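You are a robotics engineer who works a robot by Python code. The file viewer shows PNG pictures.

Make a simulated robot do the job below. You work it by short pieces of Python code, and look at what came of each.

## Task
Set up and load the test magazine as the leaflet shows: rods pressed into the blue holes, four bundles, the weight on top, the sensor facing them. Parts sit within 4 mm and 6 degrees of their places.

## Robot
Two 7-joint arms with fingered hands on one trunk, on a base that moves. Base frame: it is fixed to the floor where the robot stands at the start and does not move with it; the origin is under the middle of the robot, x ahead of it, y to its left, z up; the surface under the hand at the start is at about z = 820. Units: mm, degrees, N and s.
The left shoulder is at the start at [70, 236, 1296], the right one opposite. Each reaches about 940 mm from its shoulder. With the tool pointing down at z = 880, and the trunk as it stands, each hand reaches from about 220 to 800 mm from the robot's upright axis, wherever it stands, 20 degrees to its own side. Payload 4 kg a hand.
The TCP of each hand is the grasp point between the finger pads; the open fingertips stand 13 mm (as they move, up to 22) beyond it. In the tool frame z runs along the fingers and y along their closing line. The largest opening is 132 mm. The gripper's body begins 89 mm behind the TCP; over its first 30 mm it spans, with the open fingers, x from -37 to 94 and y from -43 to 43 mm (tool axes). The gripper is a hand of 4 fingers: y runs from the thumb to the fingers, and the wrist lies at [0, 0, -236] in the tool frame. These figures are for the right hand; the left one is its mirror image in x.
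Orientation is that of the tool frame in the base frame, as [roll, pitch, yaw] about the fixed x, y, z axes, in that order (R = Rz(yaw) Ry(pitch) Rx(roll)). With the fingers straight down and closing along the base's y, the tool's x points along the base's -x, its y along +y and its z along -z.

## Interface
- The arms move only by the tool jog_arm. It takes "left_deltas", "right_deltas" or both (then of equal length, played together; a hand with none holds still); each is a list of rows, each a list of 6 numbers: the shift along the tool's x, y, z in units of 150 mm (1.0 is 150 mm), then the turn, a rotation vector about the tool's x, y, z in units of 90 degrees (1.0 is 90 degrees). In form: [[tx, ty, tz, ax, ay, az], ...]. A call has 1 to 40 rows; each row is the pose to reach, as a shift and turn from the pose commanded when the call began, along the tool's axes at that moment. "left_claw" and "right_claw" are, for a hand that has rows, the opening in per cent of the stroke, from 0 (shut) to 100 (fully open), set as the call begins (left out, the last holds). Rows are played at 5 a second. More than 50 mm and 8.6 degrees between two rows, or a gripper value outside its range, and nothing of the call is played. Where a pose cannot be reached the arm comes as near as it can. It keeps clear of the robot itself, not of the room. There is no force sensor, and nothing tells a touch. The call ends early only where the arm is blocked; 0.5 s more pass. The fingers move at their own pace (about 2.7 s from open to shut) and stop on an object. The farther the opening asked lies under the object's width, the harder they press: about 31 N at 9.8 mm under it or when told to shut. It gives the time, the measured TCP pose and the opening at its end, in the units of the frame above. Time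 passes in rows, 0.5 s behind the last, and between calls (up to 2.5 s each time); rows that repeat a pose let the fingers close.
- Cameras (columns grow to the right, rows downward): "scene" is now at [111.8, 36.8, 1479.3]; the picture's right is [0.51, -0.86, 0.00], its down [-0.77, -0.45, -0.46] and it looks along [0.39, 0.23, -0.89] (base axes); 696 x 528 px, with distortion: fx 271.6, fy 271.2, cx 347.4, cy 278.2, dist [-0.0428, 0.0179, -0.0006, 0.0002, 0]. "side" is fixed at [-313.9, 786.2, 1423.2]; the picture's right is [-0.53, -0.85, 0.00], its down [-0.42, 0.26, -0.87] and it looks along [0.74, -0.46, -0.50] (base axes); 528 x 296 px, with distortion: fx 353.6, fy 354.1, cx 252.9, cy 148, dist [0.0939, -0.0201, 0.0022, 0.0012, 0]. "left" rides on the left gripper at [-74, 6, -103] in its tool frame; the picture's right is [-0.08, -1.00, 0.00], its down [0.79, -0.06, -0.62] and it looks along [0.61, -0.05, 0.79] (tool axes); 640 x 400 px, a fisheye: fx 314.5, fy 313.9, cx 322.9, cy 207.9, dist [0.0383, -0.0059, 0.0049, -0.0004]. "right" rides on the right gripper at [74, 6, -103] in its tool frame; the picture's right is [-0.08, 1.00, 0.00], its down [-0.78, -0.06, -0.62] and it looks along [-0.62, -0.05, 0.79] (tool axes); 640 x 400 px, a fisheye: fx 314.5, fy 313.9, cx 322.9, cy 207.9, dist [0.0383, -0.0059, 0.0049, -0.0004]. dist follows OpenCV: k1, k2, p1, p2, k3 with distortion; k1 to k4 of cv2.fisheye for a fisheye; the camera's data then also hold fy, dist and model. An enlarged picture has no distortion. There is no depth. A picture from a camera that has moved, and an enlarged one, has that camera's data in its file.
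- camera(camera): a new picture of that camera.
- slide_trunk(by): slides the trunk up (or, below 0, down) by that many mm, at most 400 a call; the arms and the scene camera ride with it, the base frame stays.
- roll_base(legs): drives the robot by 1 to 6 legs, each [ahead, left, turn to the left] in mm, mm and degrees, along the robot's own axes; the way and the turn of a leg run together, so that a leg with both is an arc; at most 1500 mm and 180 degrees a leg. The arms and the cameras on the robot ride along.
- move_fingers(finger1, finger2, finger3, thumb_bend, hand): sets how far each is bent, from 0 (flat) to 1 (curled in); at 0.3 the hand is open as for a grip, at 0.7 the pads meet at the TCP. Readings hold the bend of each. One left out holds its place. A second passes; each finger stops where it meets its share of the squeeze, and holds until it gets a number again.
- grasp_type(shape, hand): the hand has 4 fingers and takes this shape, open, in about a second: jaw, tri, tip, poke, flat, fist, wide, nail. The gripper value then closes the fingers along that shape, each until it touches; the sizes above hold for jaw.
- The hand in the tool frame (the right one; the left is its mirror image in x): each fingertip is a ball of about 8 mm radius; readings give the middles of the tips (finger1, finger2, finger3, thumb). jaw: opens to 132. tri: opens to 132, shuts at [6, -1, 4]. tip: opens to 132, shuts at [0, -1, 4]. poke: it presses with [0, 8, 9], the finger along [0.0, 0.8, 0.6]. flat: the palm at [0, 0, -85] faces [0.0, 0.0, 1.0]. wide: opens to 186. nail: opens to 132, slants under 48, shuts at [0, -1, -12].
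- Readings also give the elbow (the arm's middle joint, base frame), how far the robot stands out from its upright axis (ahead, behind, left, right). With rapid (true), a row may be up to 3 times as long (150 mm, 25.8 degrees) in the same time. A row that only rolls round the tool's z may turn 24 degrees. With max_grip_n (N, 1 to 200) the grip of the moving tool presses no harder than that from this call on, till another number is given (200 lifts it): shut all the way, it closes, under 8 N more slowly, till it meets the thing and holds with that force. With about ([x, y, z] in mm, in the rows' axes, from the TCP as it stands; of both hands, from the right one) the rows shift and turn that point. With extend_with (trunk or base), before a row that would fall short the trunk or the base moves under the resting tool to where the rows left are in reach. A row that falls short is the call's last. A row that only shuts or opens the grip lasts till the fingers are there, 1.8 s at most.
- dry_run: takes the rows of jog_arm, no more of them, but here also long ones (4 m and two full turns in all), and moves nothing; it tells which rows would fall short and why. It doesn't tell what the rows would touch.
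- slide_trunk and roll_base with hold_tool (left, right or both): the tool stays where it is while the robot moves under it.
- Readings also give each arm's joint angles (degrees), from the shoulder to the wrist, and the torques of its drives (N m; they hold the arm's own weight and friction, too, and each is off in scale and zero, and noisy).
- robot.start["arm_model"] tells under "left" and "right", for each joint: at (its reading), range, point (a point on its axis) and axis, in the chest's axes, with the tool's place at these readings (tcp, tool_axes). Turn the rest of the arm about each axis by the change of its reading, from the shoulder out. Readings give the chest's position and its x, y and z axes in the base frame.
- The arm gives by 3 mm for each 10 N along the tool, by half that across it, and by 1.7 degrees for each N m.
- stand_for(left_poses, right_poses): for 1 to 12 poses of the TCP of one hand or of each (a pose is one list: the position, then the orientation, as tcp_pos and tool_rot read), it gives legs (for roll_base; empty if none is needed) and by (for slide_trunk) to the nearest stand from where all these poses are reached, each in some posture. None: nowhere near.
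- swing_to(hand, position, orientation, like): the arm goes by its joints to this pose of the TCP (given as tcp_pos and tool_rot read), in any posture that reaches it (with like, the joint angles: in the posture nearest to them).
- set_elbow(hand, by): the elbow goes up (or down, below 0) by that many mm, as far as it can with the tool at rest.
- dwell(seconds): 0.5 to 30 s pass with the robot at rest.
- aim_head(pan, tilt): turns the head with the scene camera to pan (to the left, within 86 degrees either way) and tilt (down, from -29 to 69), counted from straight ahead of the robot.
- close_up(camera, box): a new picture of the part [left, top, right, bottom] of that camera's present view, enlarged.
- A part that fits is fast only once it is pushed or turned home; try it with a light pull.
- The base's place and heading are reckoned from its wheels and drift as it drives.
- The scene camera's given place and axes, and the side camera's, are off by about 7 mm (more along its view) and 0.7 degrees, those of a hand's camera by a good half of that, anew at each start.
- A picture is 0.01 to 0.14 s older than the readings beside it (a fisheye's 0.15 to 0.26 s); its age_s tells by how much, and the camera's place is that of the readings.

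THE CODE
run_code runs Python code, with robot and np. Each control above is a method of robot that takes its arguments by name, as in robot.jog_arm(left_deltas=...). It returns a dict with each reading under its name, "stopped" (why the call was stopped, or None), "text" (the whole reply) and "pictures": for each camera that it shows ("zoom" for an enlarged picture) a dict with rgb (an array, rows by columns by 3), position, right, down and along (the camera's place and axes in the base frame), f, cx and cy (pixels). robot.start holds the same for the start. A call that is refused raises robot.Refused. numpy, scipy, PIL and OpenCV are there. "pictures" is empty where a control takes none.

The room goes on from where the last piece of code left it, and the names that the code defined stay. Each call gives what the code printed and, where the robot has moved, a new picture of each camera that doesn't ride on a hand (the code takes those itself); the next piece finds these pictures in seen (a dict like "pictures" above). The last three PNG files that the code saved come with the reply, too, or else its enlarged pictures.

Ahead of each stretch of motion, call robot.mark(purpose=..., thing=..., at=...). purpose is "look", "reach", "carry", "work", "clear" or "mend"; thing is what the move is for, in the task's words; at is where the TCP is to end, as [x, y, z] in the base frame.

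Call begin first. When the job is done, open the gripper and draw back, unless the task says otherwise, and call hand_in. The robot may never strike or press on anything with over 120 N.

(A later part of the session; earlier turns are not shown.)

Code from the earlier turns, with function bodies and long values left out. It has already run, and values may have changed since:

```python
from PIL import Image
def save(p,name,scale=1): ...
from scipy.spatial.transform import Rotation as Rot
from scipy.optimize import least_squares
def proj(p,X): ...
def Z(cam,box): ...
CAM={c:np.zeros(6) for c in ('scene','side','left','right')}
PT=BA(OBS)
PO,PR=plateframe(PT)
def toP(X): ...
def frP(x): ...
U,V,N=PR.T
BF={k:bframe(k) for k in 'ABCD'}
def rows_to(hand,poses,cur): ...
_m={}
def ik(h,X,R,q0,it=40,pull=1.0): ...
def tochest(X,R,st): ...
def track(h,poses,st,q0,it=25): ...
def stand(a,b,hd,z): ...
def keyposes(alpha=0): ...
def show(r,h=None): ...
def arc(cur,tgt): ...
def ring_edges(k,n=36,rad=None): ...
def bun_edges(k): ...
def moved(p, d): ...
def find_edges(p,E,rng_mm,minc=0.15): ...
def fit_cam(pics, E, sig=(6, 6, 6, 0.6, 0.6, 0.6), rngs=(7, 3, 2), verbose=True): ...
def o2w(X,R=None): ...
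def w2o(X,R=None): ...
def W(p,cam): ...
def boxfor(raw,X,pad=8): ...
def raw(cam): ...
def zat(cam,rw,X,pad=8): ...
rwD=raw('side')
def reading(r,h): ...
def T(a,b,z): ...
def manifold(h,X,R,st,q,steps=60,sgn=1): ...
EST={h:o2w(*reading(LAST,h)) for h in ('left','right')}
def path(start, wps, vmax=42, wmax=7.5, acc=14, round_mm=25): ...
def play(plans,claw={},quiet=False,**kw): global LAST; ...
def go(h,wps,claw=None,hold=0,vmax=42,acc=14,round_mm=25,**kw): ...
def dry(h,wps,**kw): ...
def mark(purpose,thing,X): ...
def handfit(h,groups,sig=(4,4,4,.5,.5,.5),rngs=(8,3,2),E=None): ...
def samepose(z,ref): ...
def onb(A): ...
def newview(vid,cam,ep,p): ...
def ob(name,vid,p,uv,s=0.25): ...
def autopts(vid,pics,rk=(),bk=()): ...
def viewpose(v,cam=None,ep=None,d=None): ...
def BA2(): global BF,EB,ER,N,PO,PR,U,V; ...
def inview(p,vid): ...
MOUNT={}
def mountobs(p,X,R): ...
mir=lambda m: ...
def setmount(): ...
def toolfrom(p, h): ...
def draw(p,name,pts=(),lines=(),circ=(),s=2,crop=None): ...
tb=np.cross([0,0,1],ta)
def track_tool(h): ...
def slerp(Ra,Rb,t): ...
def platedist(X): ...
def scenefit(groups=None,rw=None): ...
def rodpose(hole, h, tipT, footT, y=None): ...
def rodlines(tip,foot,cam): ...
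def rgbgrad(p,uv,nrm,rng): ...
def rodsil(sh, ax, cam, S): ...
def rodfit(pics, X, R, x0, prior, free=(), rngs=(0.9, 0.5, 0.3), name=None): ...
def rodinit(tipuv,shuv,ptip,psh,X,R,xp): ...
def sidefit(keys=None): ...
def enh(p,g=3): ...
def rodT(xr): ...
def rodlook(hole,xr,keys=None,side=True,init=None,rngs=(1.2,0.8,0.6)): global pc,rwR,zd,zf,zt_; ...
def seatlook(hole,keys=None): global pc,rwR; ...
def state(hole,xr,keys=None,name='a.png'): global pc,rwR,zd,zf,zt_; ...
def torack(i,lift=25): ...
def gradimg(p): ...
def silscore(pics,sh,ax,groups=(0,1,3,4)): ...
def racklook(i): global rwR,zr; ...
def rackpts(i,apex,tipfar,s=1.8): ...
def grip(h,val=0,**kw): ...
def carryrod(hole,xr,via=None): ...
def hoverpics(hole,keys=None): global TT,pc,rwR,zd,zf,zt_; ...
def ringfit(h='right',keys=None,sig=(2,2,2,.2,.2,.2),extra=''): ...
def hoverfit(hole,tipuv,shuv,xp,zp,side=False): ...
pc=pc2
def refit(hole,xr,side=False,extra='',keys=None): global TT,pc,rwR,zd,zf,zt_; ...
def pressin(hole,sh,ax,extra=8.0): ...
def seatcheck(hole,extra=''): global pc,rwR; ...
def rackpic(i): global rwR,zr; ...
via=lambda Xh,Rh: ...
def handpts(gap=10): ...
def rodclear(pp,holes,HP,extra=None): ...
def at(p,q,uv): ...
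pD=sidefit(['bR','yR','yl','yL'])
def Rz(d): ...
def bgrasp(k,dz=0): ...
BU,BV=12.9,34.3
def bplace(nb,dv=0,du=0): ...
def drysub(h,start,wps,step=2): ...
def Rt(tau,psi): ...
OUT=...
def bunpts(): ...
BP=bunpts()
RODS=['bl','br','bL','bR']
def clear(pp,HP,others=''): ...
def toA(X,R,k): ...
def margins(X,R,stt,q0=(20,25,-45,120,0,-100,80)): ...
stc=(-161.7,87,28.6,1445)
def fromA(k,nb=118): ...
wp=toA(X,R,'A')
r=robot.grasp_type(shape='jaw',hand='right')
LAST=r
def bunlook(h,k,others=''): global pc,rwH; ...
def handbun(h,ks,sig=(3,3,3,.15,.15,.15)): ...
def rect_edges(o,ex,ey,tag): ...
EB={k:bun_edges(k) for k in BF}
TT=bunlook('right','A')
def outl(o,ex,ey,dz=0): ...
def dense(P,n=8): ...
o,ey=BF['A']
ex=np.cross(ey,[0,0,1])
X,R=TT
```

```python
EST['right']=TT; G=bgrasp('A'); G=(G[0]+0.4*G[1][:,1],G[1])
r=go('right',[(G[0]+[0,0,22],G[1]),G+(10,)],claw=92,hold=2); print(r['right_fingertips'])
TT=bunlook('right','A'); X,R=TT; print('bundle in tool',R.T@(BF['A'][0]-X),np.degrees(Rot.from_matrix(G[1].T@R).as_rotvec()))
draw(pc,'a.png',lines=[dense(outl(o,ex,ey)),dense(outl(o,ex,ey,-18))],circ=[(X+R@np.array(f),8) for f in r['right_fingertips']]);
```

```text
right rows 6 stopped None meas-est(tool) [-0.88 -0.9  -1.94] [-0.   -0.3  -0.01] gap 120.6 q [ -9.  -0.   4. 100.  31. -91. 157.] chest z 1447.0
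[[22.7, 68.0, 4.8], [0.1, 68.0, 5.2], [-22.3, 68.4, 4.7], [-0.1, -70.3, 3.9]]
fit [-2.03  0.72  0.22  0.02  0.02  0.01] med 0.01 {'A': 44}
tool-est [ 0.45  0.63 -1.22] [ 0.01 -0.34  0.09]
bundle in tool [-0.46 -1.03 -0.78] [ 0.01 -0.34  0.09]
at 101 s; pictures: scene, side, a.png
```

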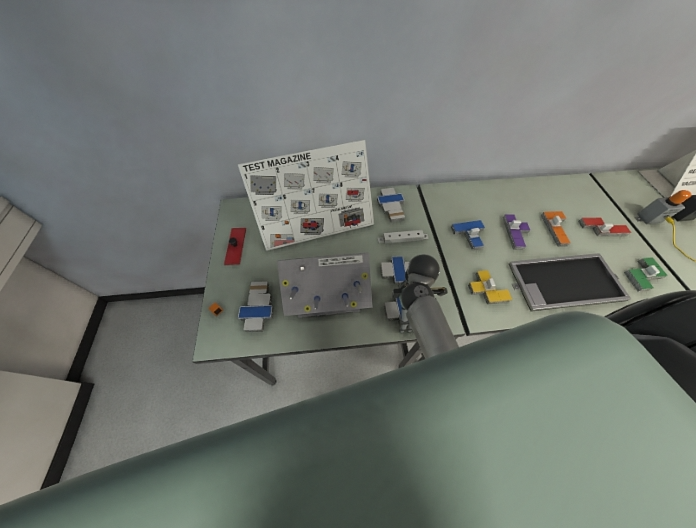

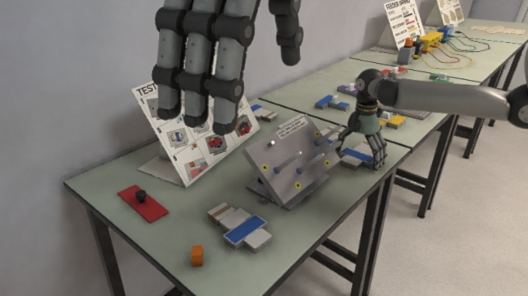

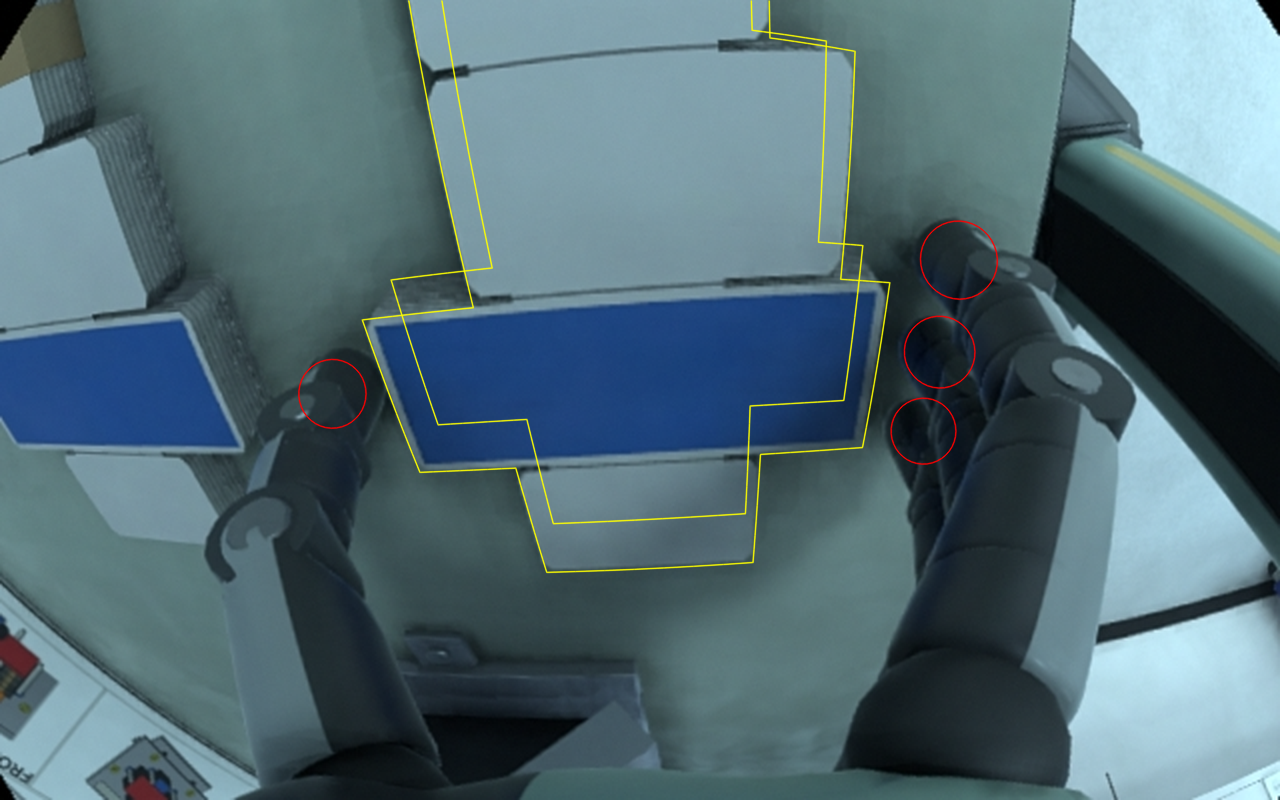

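```python
EST['right']=TT; X,R=TT
r=play({'right':[(X+[0,0,-0.6],R)]*5},{'right':68}); print(r['right_fingertips'],r['right_bend'])
def toolcam(z,h):   # the picture with the tool frame as its world
    P,A=MOUNT[h]; c=CAM[h]; q=dict(z); q.pop('_sc',None); q['position']=P+c[:3]@A; q['right'],q['down'],q['along']=Rot.from_rotvec(np.radians(c[3:])).as_matrix().T@A; return q
def heldbundle(h,init=None):
    # pose of the held bundle's blue top in the tool frame: origin, axes (ex,ey,ez)
    o0,B0=init if init is not None else (np.array([0,0,-1.5]),np.diag([-1.,1,-1]))
    z=toolcam(Z(h,[170,120,470,260]),h); E=rect_edges(o0,B0[:,0],B0[:,1],'T')
    global N
    Ns=N; d=fit_cam([z],E,sig=(8,8,8,4,4,4),rngs=(5,2.5,1.5))
    Rr_=Rot.from_rotvec(np.radians(d[3:])).as_matrix(); c=z['position']
    o1=c+Rr_.T@(o0-c-d[:3]); B1=Rr_.T@B0
    print('held',o1,'turn',np.degrees(Rot.from_matrix(B1@np.diag([-1.,1,-1])).as_rotvec())); return o1,B1
HB=heldbundle('right'); rw=toolcam(raw('right'),'right')
draw(rw,'a.png',lines=[dense(outl(HB[0],HB[1][:,0],HB[1][:,1]))],circ=[(np.array(f),8) for f in r['right_fingertips']]);
```

```text
right rows 5 stopped None meas-est(tool) [-0.9  -0.15 -0.33] [-0.01  0.04 -0.1 ] gap 92.8 q [ -9.  -0.   4. 100.  31. -91. 157.] chest z 1447.0
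[[22.5, 49.6, 5.3], [0.1, 56.7, 5.3], [-22.2, 55.7, 5.1], [-0.1, -60.3, 4.3]] [0.45, 0.41, 0.41, 0.41]
fit [ 2.38 -0.4   0.33 -0.03 -0.39 -1.08] med 0.01 {'T': 44}
held [-1.52 -1.07 -1.32] turn [0.03 0.39 1.08]
at 103 s; pictures: scene, side, a.png
```

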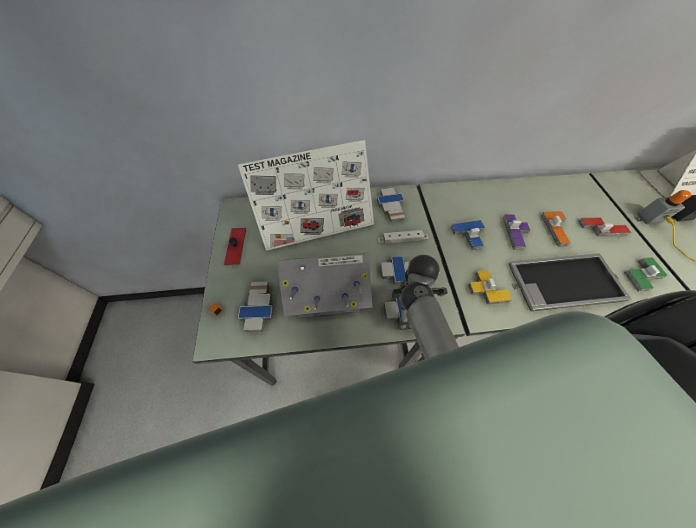

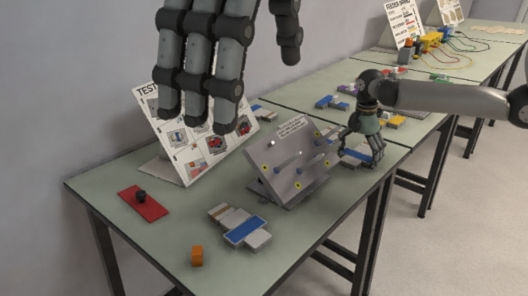

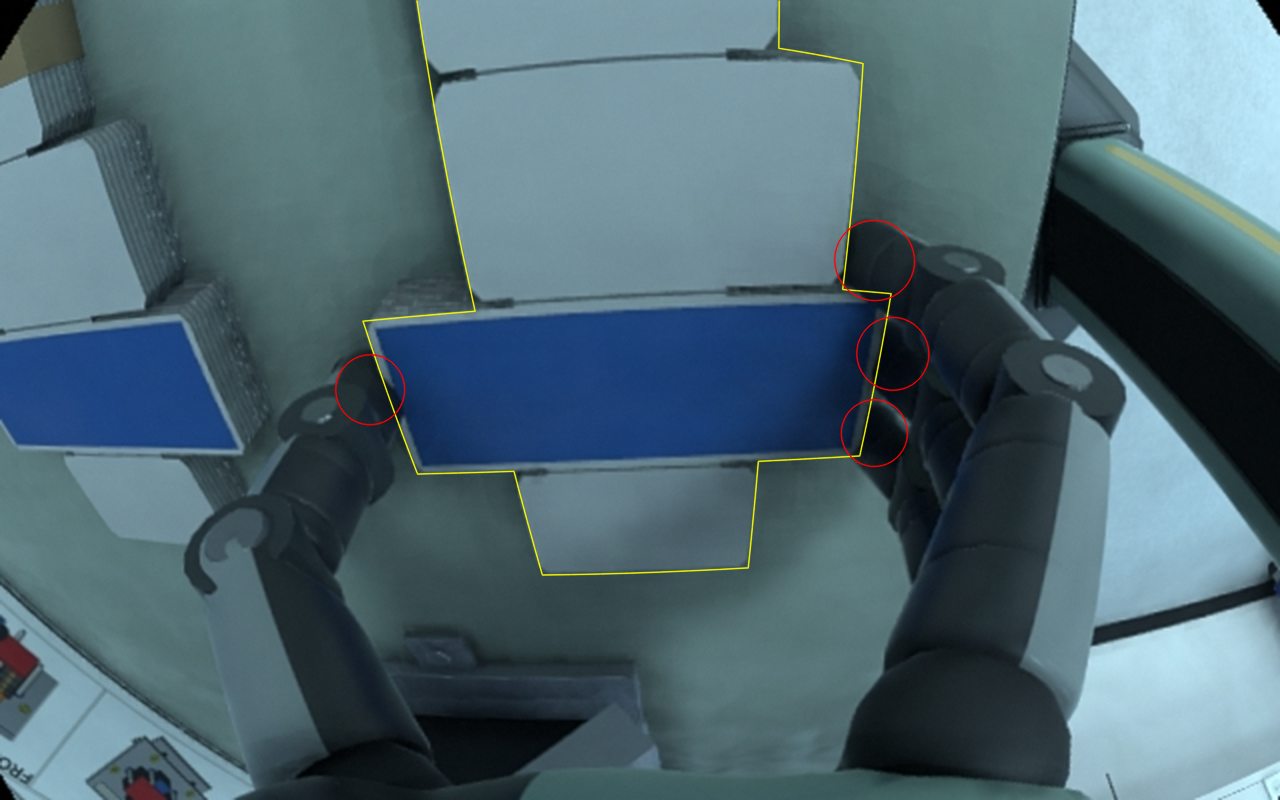

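```python
TH=18.0
def bplace(nb,dv=0,du=0,HBx=None):
    o1,B1=HB if HBx is None else HBx; R=PR@B1.T; return frP([BU+du,BV+dv,nb+TH])-R@o1,R
def fromA(k,nb=114):
    G,R=EST['right']; M=frP([225,130,118])
    return [(G+[0,0,25],R,16),(G*0.72+M*0.28+[0,0,22]-8*tb,Rt(0.22,-150)),(M,Rt(0.6,-62)),(frP([145,108,141]),Rt(0.78,-18)),(frP([65,66,144]),Rt(0.93,0)),bplace(nb+9,6),bplace(nb,1.5)+(10,)]
wp=fromA('A'); dry('right',wp)
mark('carry','bundle',bplace(0)[0])
r=go('right',wp,hold=3); print(r['right_fingertips'])
HB=heldbundle('right',HB); rwR=raw('right'); save(rwR,'a.png',2)
zd=samepose(zat('side',rwD,[frP([-110,0,0]),frP([90,90,150]),frP([90,-30,150]),frP([-110,90,130])],5),pD); save(zd,'b.png',2.4)
```

```text
30 right hand would fall short: row 27 (row 27: joint 6 at its end (1 is at the shoulder); short by 34.0 mm and 305.0 degrees; another posture of the arm reaches the last pose; with extend_with the robot looks for a place from which the rows are in reach)
right rows 33 stopped None meas-est(tool) [ 1.69 -1.44 -0.34] [ 0.38 -0.12 -0.48] gap 92.8 q [  16.   27.  -58.  128.  -45. -104.  115.] chest z 1444.7
[[23.6, 48.1, 6.2], [0.2, 56.5, 5.3], [-22.2, 55.7, 5.1], [-0.3, -61.0, 4.3]]
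fit [-3.24  0.33 -1.85  0.05  1.52 -0.23] med 0.02 {'T': 44}
held [-1.04 -1.61 -1.4 ] turn [-0.03 -1.13  1.31]
at 110 s; pictures: scene, side, a.png, b.png
```

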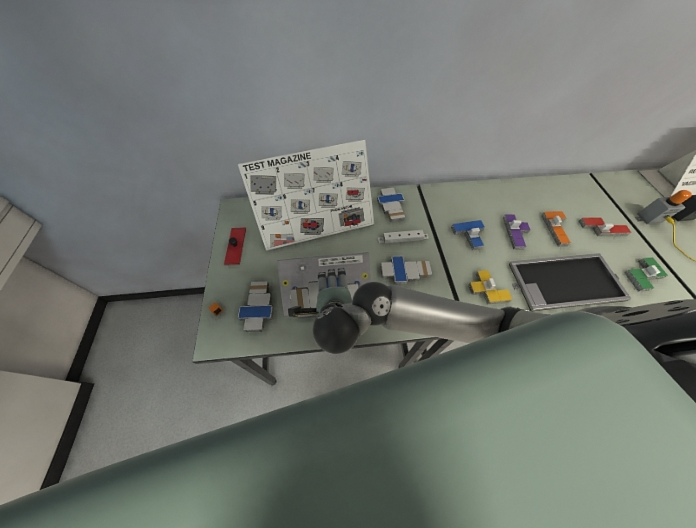

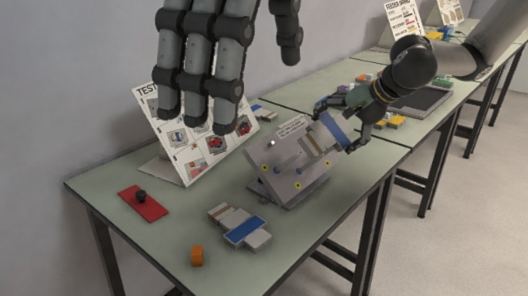

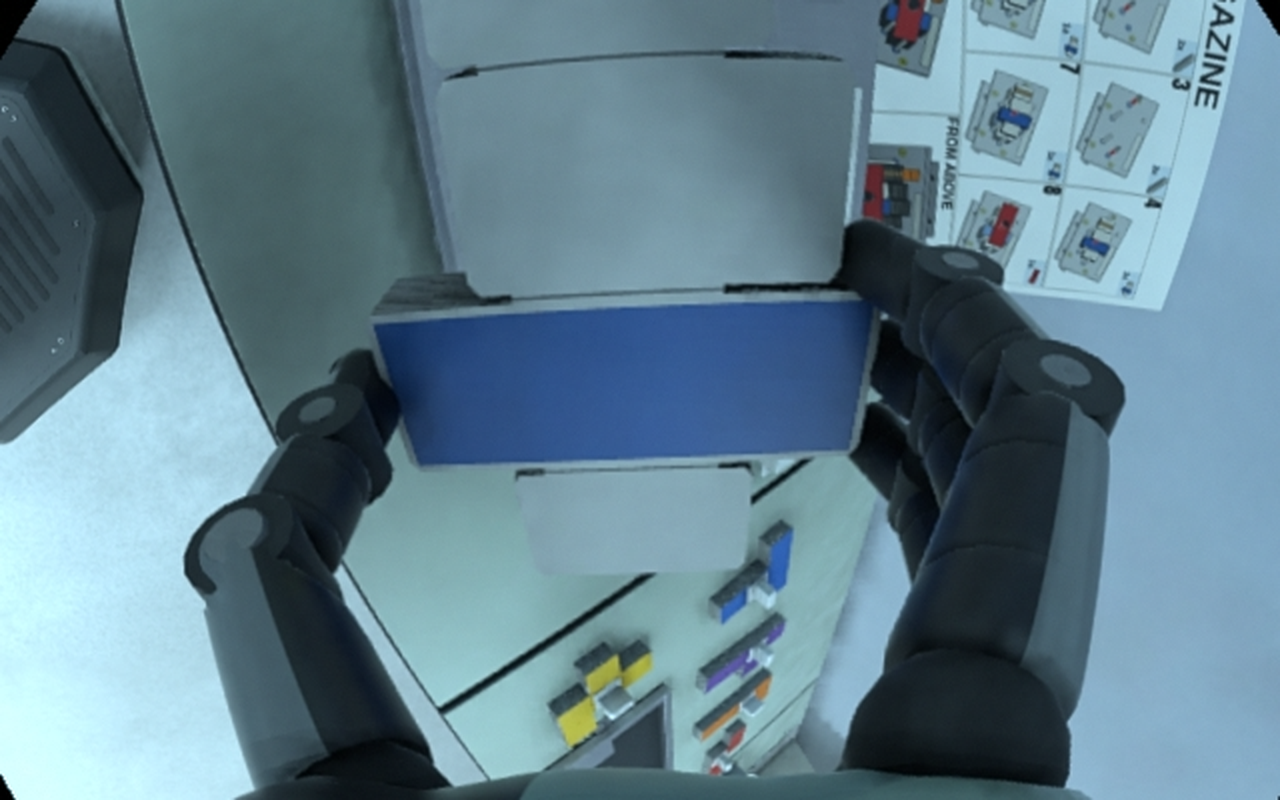

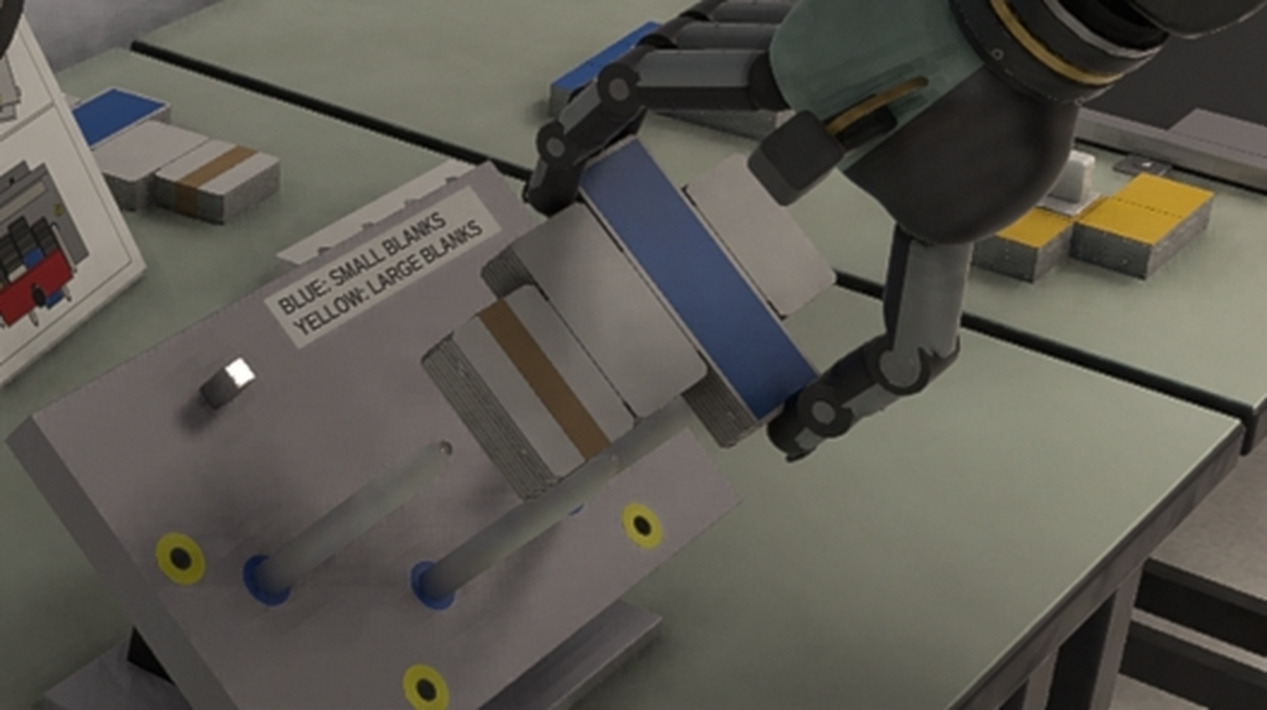

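```python
def dry(h,wps,hold=0,**kw):
    p=path(EST[h],wps,**kw); t=robot.dry_run(**{h+'_deltas':rows_to(h,p,EST[h])})['text'].split('\n')[0]; print(len(p),t[:330]); return t.startswith('every')
BE=[(np.array([s*18.85,t,0]),np.array([s,0,0.]),'blue') for s in (1,-1) for t in np.linspace(-44,44,14)]+[(np.array([t,s*49.75,0]),np.array([0,s,0.]),'blue') for s in (1,-1) for t in np.linspace(-14,14,8)]
BE+=[(np.array([-87.95+s*7.1,t,0]),np.array([s,0,0.]),'yellow') for s in (1,-1) for t in np.linspace(-24,24,12)]
def objfit(pics,o0,B0,EM=BE,sig=(1.5,1.5,1.5,.4,.4,.4),rngs=(4,2.5,1.6)):
    d=np.zeros(6); sig=np.array(sig,float)
    def ps(d): return o0+d[:3],Rot.from_rotvec(np.radians(d[3:])).as_matrix()@B0
    for rg in rngs:
        o,B=ps(d); M=[]
        for p in pics:
            m=find_edges(p,[(o+B@x,B@n,k,i) for i,(x,n,k) in enumerate(EM)],rg,minc=0.12)
            if not m: M.append(None); continue
            ii=[x[3] for x in m]; Xl=np.array([EM[i][0] for i in ii]); Tl=np.cross([0,0,1],[EM[i][1] for i in ii]); uv=np.array([x[2] for x in m])
            t=proj(p,o+(Xl+0.5*Tl)@B.T)-proj(p,o+Xl@B.T); t/=np.linalg.norm(t,axis=1)[:,None]
            M.append((p,Xl,uv,np.c_[-t[:,1],t[:,0]],np.linalg.norm(o-p['position'])/p['f']))
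        def res(d):
            o,B=ps(d); return [((proj(m[0],o+m[1]@B.T)-m[2])*m[3]).sum(1)*m[4] if m else np.zeros(0) for m in M]
        d=least_squares(lambda d:np.r_[np.concatenate(res(d))/0.35,d/sig],d,loss='cauchy',f_scale=1.5).x
    print('objfit',d,[(int((abs(e)<0.3).sum()),len(e)) for e in res(d)]); return ps(d)
def bunstate(h,skeys=('yL','yR','yl'),sext='D',dkeys=('yL','yl','yr'),name='a.png',cams=('side','scene')):
    global pD,pS_,zB
    X,R=toolfrom(W(raw(h),h),h); X2,R2=o2w(*reading(LAST,h)); X=(X+X2)/2; R=slerp(R,R2,0.5); o0,B0=X+R@HB[0],R@HB[1]
    ol=outl(o0,B0[:,0],B0[:,1]); zB=[]
    if 'side' in cams:
        pD=sidefit(list(dkeys)); zB.append(samepose(zat('side',rwD,ol,4),pD))
    if 'scene' in cams:
        rwS,pS=scenefit([sum([ring_edges(k) for k in skeys],[])]+[EB[k] for k in sext]); pS_=pS[0]; zB.append(samepose(zat('scene',rwS,ol,6),pS_))
    o,B=objfit(zB,o0,B0)
    print('bundle bottom (du,dv,n)',toP(o)-[BU,BV,TH],'turn uvn',np.degrees(Rot.from_matrix(PR.T@B).as_rotvec()))
    ims=[draw(p,None,lines=[dense(outl(o,B[:,0],B[:,1]))],pts=[[PT[k]+104.3*N for k in RODS]],s=1100/p['rgb'].shape[1]) for p in zB]
    Image.fromarray(np.vstack([i[:,:1099] for i in ims])).save(name)
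    Rn=B@HB[1].T; Xn=o-Rn@HB[0]; E=EST[h]; print('tool-est',E[1].T@(Xn-E[0]),np.degrees(Rot.from_matrix(E[1].T@Rn).as_rotvec())); return Xn,Rn
TT=bunstate('right',skeys=('yL','yR','yl'),sext='DB')
```

```text
fit [ 0.52 -0.5  -0.26  0.01 -0.01  0.02] med 0.02 {'yL': 36, 'yl': 36, 'yr': 36}
fit [-0.37 -1.1  -0.47  0.08 -0.03  0.04] med 0.04 {'B': 44, 'D': 44, 'yL': 36, 'yR': 36}
objfit [ 0.7  -1.03 -1.09  0.32  0.32 -0.12] [(63, 65), (22, 25)]
bundle bottom (du,dv,n) [ -0.82  -1.21 113.24] turn uvn [-0.5  -1.49 -0.14]
tool-est [ 0.39 -2.17  0.85] [ 0.58  0.04 -0.09]
at 110 s; pictures: a.png
```

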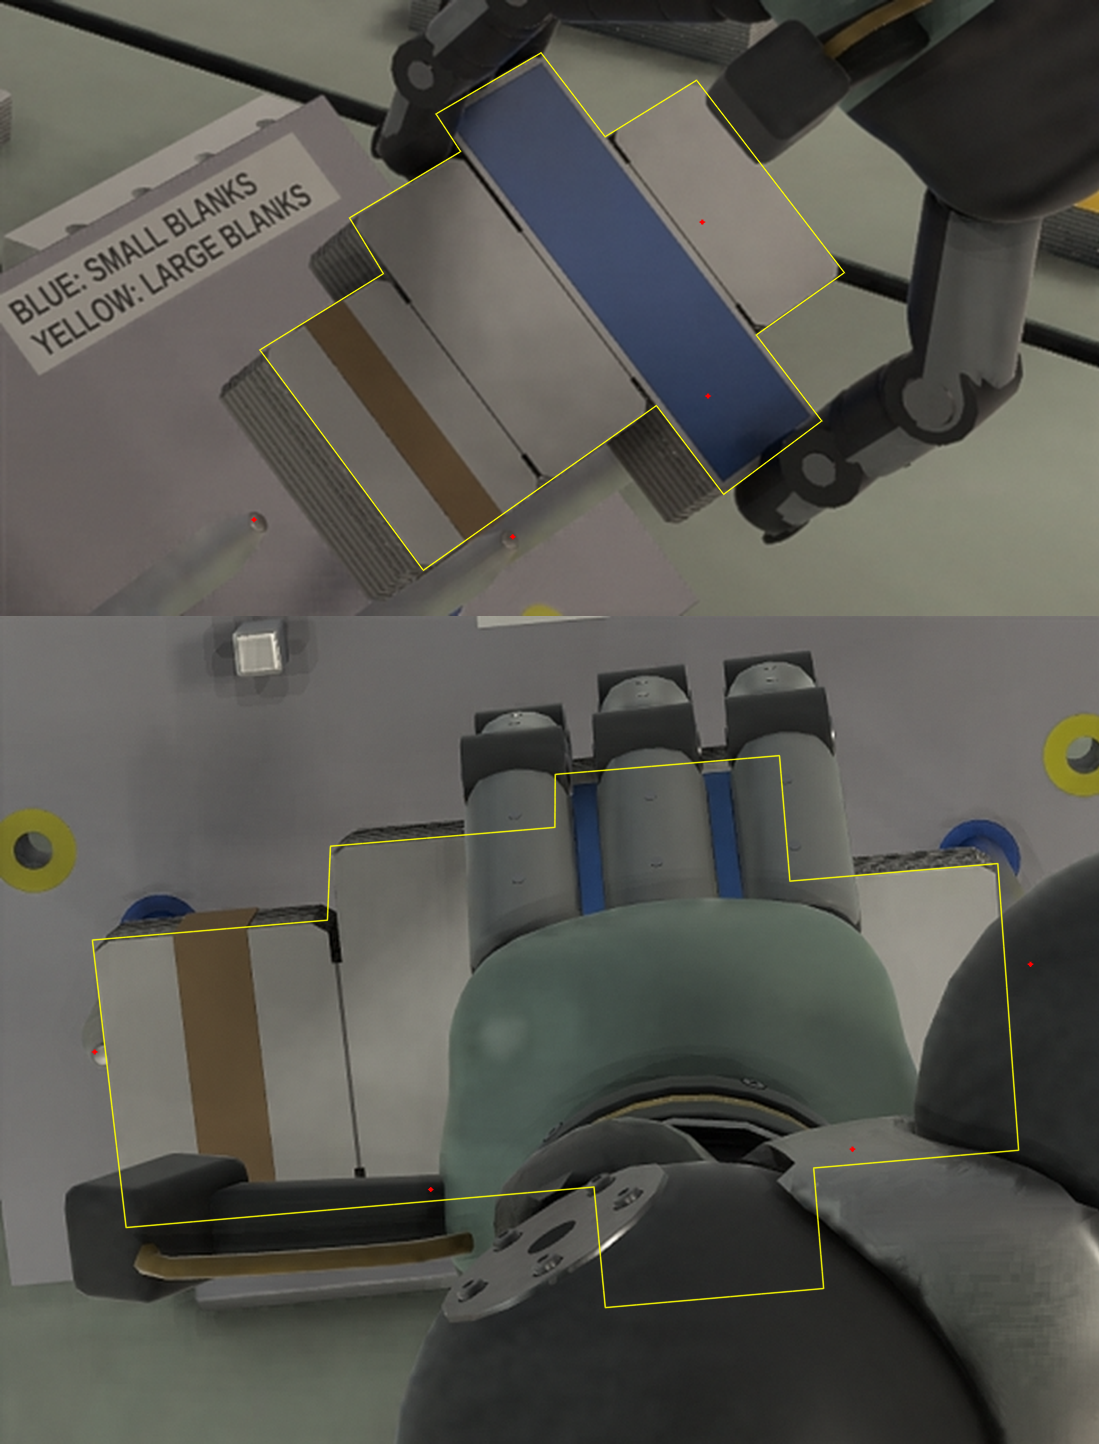

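```python
EST['right']=TT
wp=[bplace(108,1.2,0.3)+(5,),bplace(78,1.2,0.3)+(7,)]
assert dry('right',wp)
r=go('right',wp,hold=2); print(r['right_fingertips'])
HB=heldbundle('right',HB)
TT=bunstate('right',skeys=('yL','yR'),sext='DB')
```

```text
6 every row is in reach
right rows 8 stopped None meas-est(tool) [ 0.92  2.04 -1.21] [-0.28 -0.14 -0.3 ] gap 92.8 q [ 24.  31. -64. 122. -48. -96. 124.] chest z 1444.0
[[23.6, 48.1, 6.2], [0.2, 56.5, 5.3], [-22.2, 55.7, 5.1], [-0.3, -61.0, 4.3]]
fit [-0.04 -0.12 -0.11 -0.03  0.04 -0.04] med 0.01 {'T': 43}
held [-1.06 -1.59 -1.34] turn [-0.01 -1.16  1.34]
fit [ 0.4  -0.49 -0.14  0.02 -0.02  0.02] med 0.02 {'yL': 36, 'yl': 36, 'yr': 36}
fit [-0.58 -0.13 -0.68  0.03 -0.05 -0.  ] med 0.04 {'B': 30, 'D': 44, 'yL': 36, 'yR': 9}
objfit [ 0.23 -1.79 -0.97  0.22  0.18  0.2 ] [(63, 65), (21, 21)]
bundle bottom (du,dv,n) [ 0.9   1.43 77.67] turn uvn [0.13 0.1  0.29]
tool-est [-0.57  0.19  0.26] [-0.15  0.13 -0.32]
at 112 s; pictures: scene, side, a.png
```

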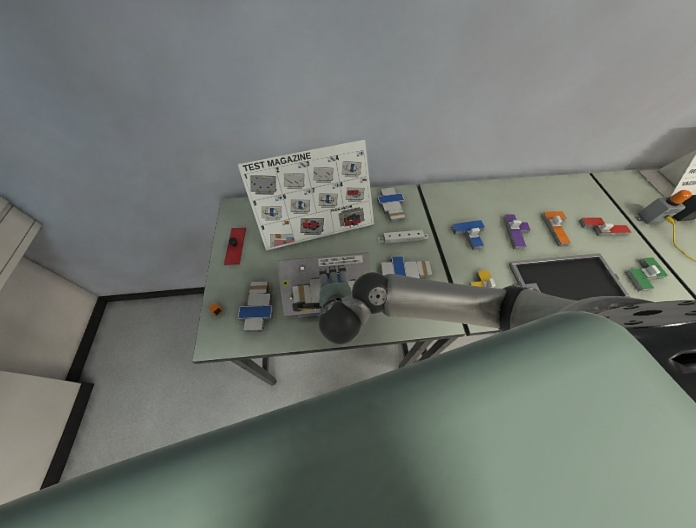

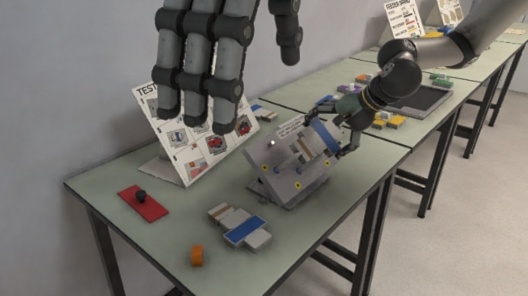

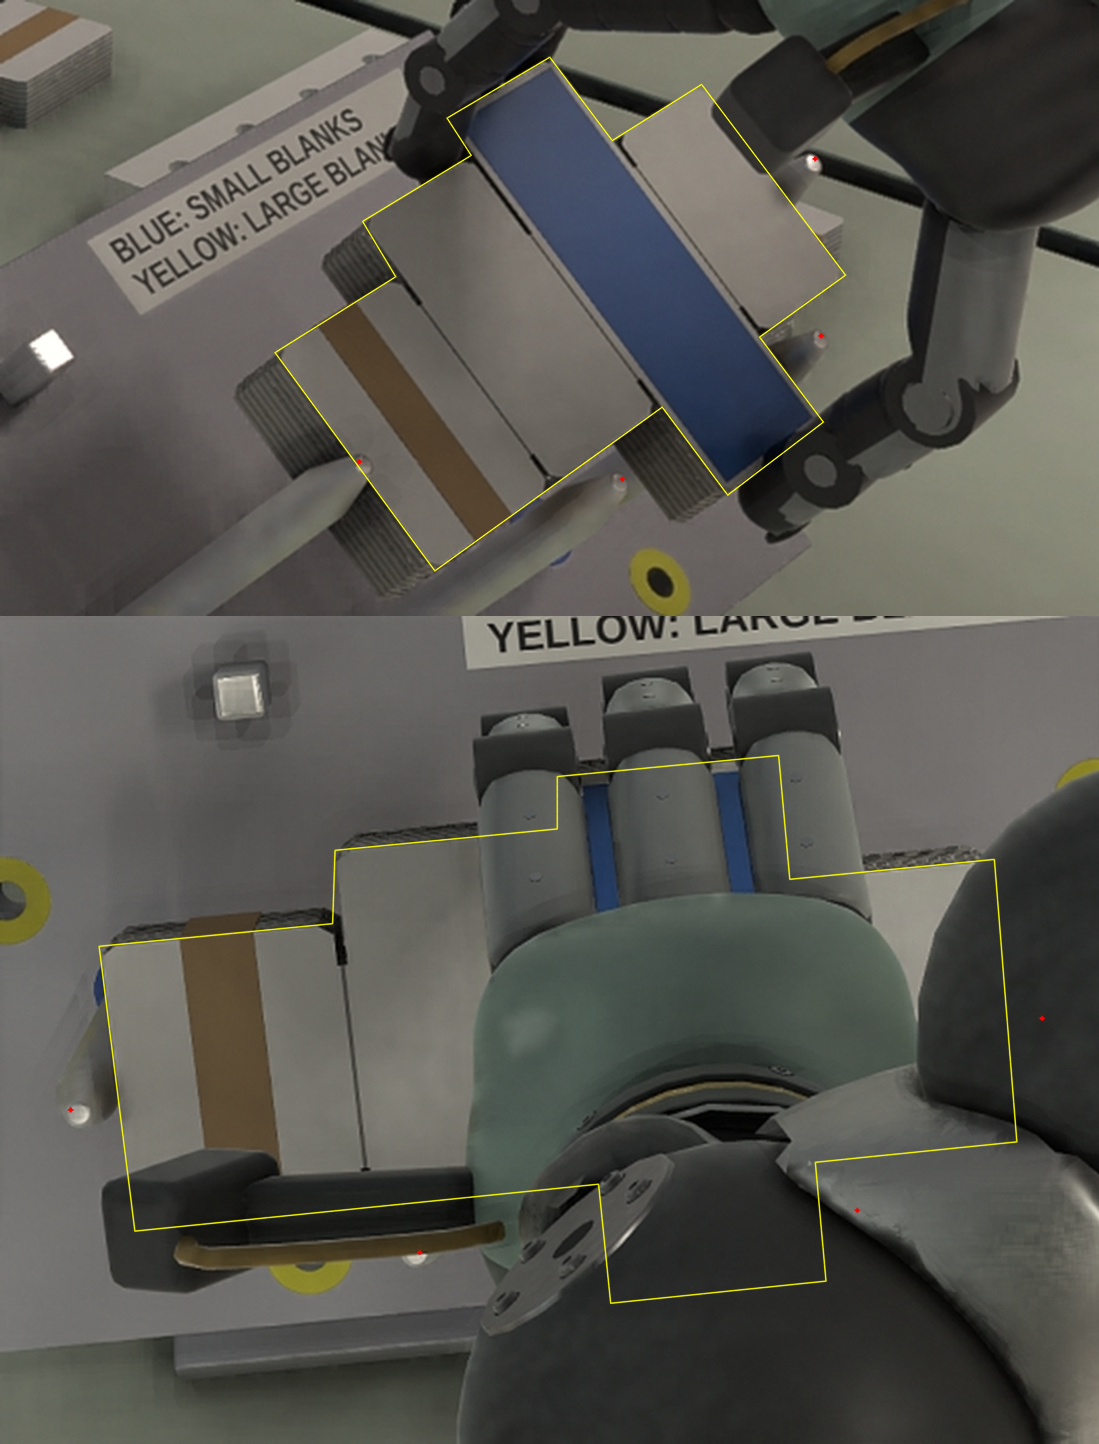

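```python
EST['right']=TT
wp=[bplace(45,1.2,0.3)+(16,),bplace(8,0.8,0.1)+(12,)]
assert dry('right',wp)
r=go('right',wp,hold=1); print(r['right_fingertips'])
HB=heldbundle('right',HB)
TT=bunstate('right',skeys=('yL','yR','yl'),sext='DB')
rwR=raw('right'); save(rwR,'b.png',2)
X,R=TT; print([R.T@(PT[k]+104.3*N-X) for k in RODS])
```

```text
6 every row is in reach
right rows 7 stopped None meas-est(tool) [-0.22  1.8  -2.2 ] [-0.35 -0.29  0.17] gap 92.8 q [ 44.  31. -86. 110. -49. -83. 143.] chest z 1445.2
[[23.6, 48.1, 6.2], [0.2, 56.5, 5.3], [-22.2, 55.7, 5.1], [-0.3, -61.0, 4.3]]
fit [-0.05 -0.3  -0.12 -0.12  0.03 -0.09] med 0.01 {'T': 43}
held [-1.05 -1.63 -1.28] turn [ 0.11 -1.19  1.44]
fit [ 0.31 -0.6  -0.48  0.   -0.02  0.04] med 0.03 {'yL': 36, 'yl': 36, 'yr': 6}
fit [-0.27 -0.55  0.07  0.04 -0.    0.  ] med 0.04 {'D': 44, 'yL': 36, 'yl': 36}
objfit [-0.59 -0.39  0.06  0.13  0.02  0.08] [(53, 59), (20, 20)]
bundle bottom (du,dv,n) [0.22 2.19 9.01] turn uvn [ 0.23 -0.16 -0.29]
tool-est [-0.15  1.43 -1.09] [-0.35 -0.13  0.19]
[array([ 56.07, -36.51, -77.77]), array([-27.69, -38.21, -79.29]), array([117.4 ,  -1.13, -76.43]), array([-66.47,  -4.8 , -79.75])]
at 114 s; pictures: scene, side, a.png, b.png
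```

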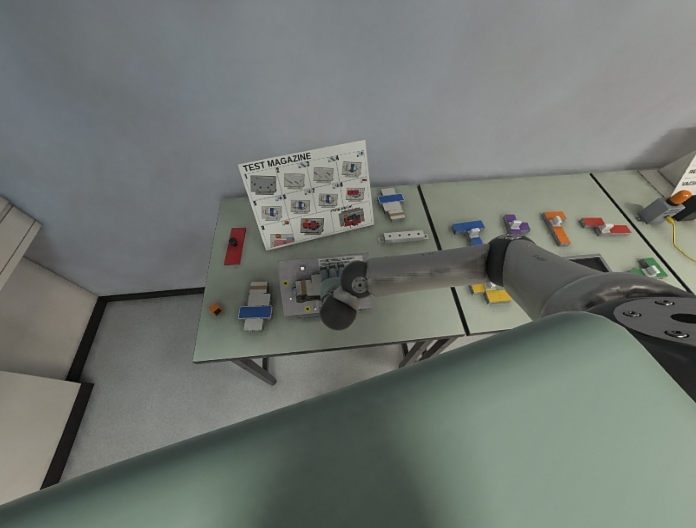

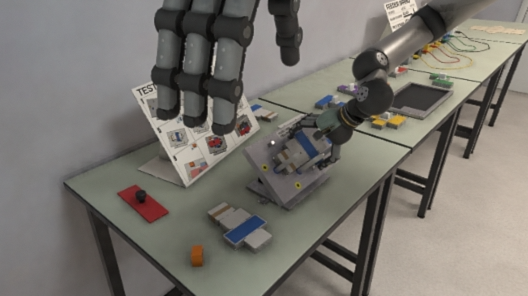

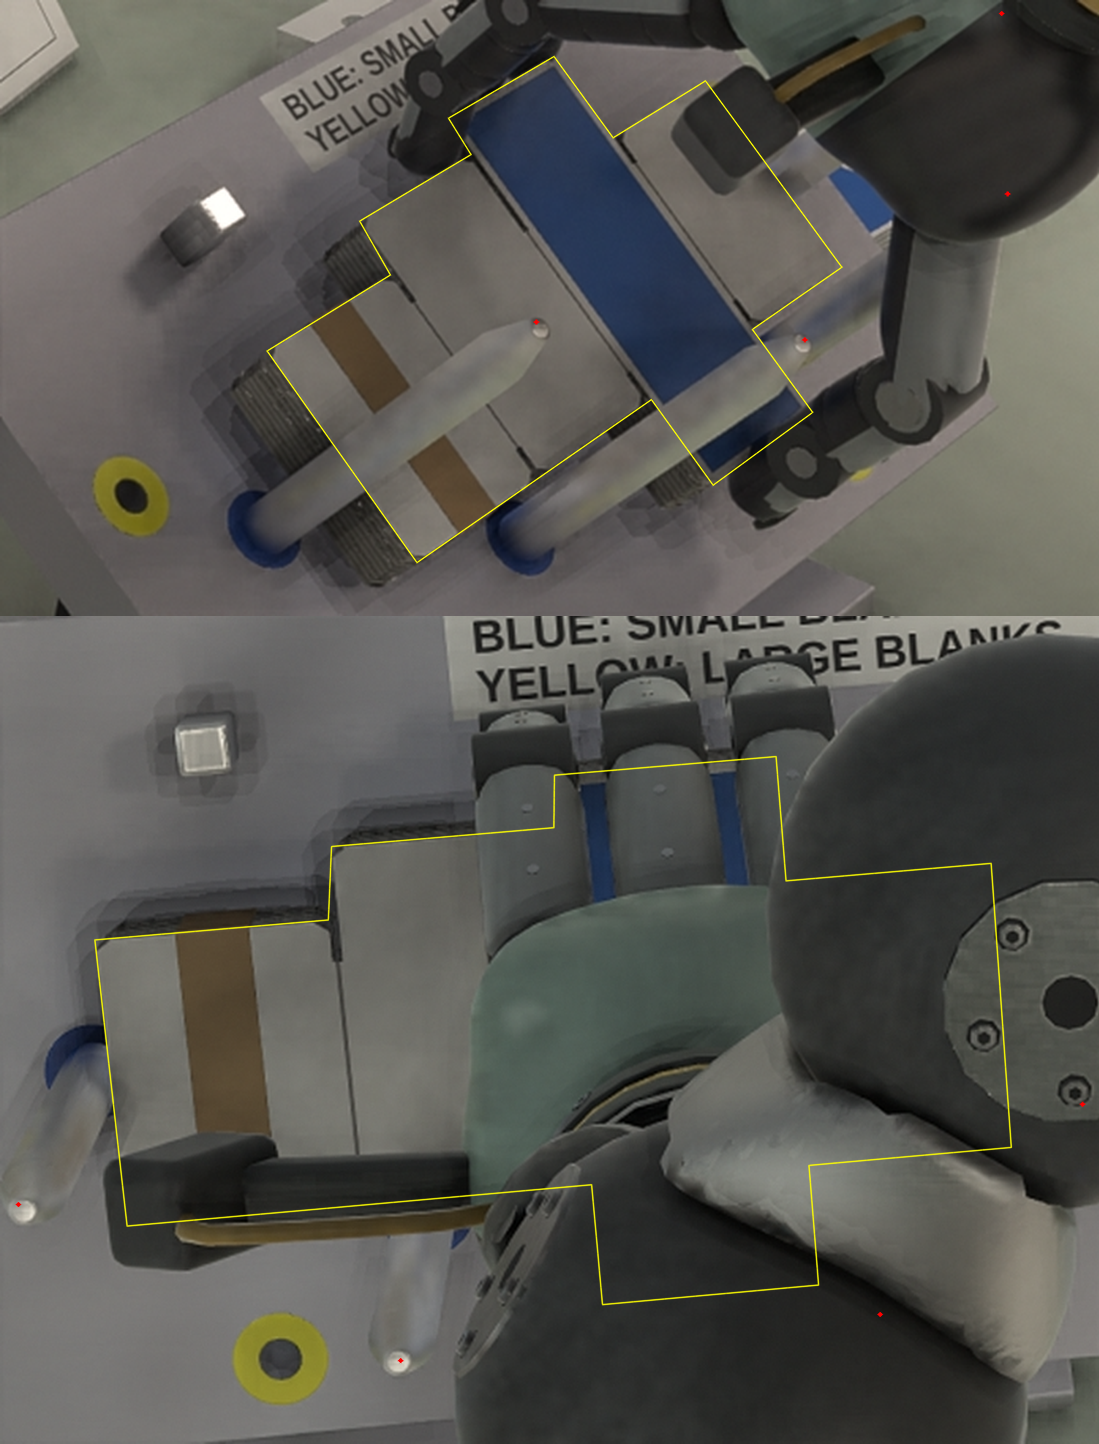

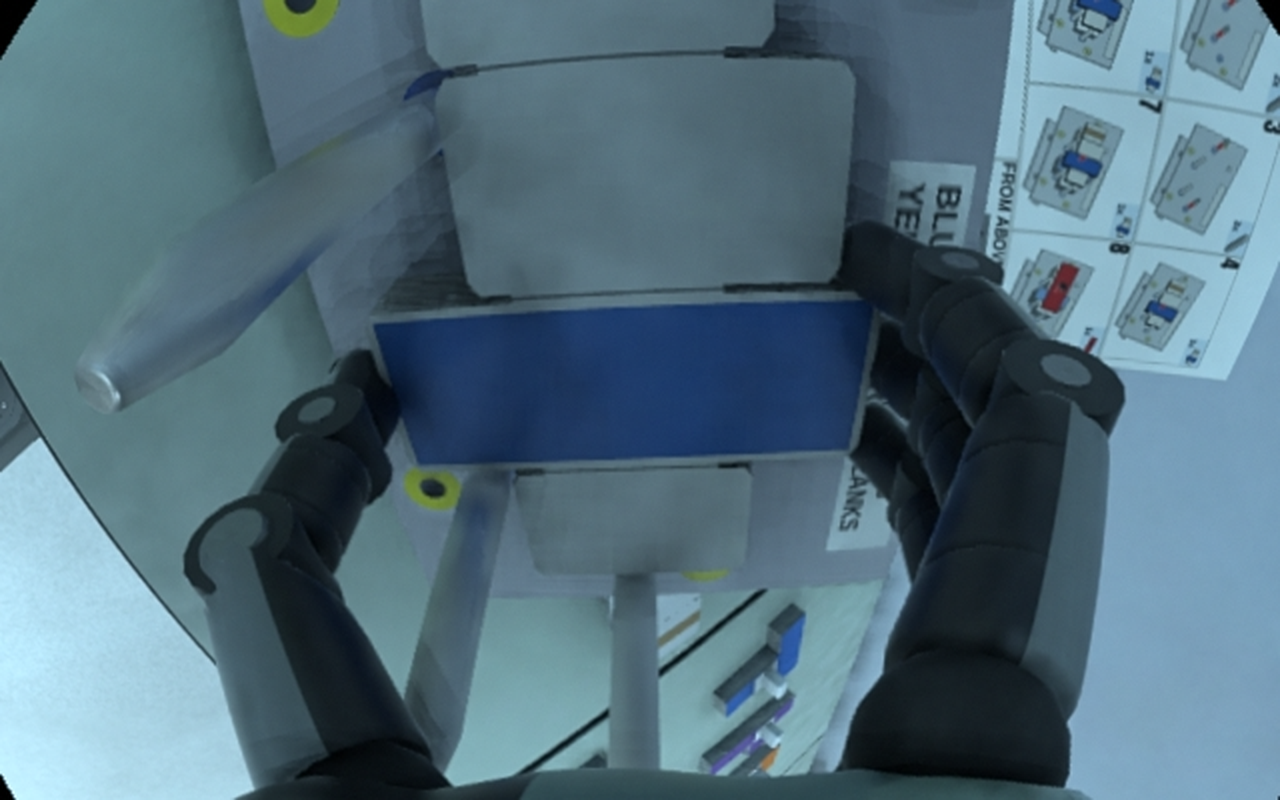

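```python
EST['right']=TT
r=go('right',[bplace(0.2,0.0,0.0)+(5,)])
mark('clear','bundle',frP([13,40,135]))
r=play({'right':[EST['right']]*2},{'right':92}); print(r['right_fingertips'])
def stackcheck(nb,cams=('side',),skeys=('yL','yl'),sext='D',dkeys=('yL','yl'),name='a.png'):
    global pD
    o0,B0=frP([BU,BV,nb+TH]),PR.copy(); ol=outl(o0,U,V); zB=[]
    if 'side' in cams: pD=sidefit(list(dkeys)); zB.append(samepose(zat('side',rwD,ol,6),pD))
    if 'scene' in cams:
        rwS,pS=scenefit([sum([ring_edges(k) for k in skeys],[])]+[EB[k] for k in sext]); zB.append(samepose(zat('scene',rwS,ol,8),pS[0]))
    o,B=objfit(zB,o0,B0,sig=(2,2,2,1,1,1))
    print('bundle bottom (du,dv,n)',toP(o)-[BU,BV,TH],'turn uvn',np.degrees(Rot.from_matrix(PR.T@B).as_rotvec()))
    ims=[draw(p,None,lines=[dense(outl(o,B[:,0],B[:,1]))],pts=[[PT[k]+104.3*N for k in RODS]],s=1100/p['rgb'].shape[1]) for p in zB]
    Image.fromarray(np.vstack([i[:,:1099] for i in ims])).save(name); return o,B
stackcheck(0,cams=('side','scene'))
X,R=EST['right']
def toB(k='B'):
    X,R=EST['right']; GA=bgrasp(k,42); M=frP([225,130,112]); p=toP(X)
    return [(X+N*(122-p[2]),R,26),(frP([65,66,142]),Rt(0.93,0)),(frP([145,108,136]),Rt(0.78,-20)),(M,Rt(0.58,-68)),(GA[0]*0.72+M*0.28+[0,0,6]-8*tb,Rt(0.2,-148)),GA]
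wp=toB(); print(clear(path(EST['right'],wp),handpts(122))); dry('right',wp)
```

```text
right rows 2 stopped None meas-est(tool) [0.54 1.27 0.48] [-0.03 -0.33  0.12] gap 93.0 q [ 46.  31. -90. 108. -47. -81. 144.] chest z 1445.1
right rows 2 stopped None meas-est(tool) [0.98 1.46 0.65] [-0.13 -0.25  0.18] gap 120.5 q [ 46.  31. -90. 108. -47. -81. 144.] chest z 1445.1
[[23.8, 67.6, 4.7], [0.0, 68.7, 4.4], [-23.7, 69.6, 5.2], [0.2, -69.8, 3.2]]
fit [ 0.4  -0.2  -0.04  0.03 -0.02 -0.  ] med 0.02 {'yL': 36, 'yl': 36}
fit [ 1.09 -0.06 -0.53  0.02  0.06  0.05] med 0.03 {'D': 57, 'yL': 36, 'yl': 36}
objfit [ 0.17 -1.05 -0.37  0.22  0.22  0.04] [(55, 58), (19, 19)]
bundle bottom (du,dv,n) [ 1.06 -0.35 -0.2 ] turn uvn [-0.15  0.23 -0.14]
[(9, 16, 65), (16, 40, 83), (28, 66, 103), (28, 91, 122), (23, 111, 143), (24, 121, 165), (33, 123, 182), (32, 122, 192), (41, 124, 202), (45, 127, 206), (49, 126, 208), (51, 123, 211), (56, 119, 214), (63, 116, 217), (73, 113, 221), (81, 106, 220), (82, 92, 211), (87, 77, 202), (93, 64, 189), (100, 51, 176), (107, 39, 162), (115, 34, 149), (123, 36, 137), (132, 44, 125), (142, 55, 113), (153, 69, 102), (155, 83, 91), (150, 84, 81), (142, 81, 71), (133, 81, 61), (125, 80, 52), (119, 78, 46), (117, 76, 44)]
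33 every row is in reach
at 116 s; pictures: scene, side, a.png
```

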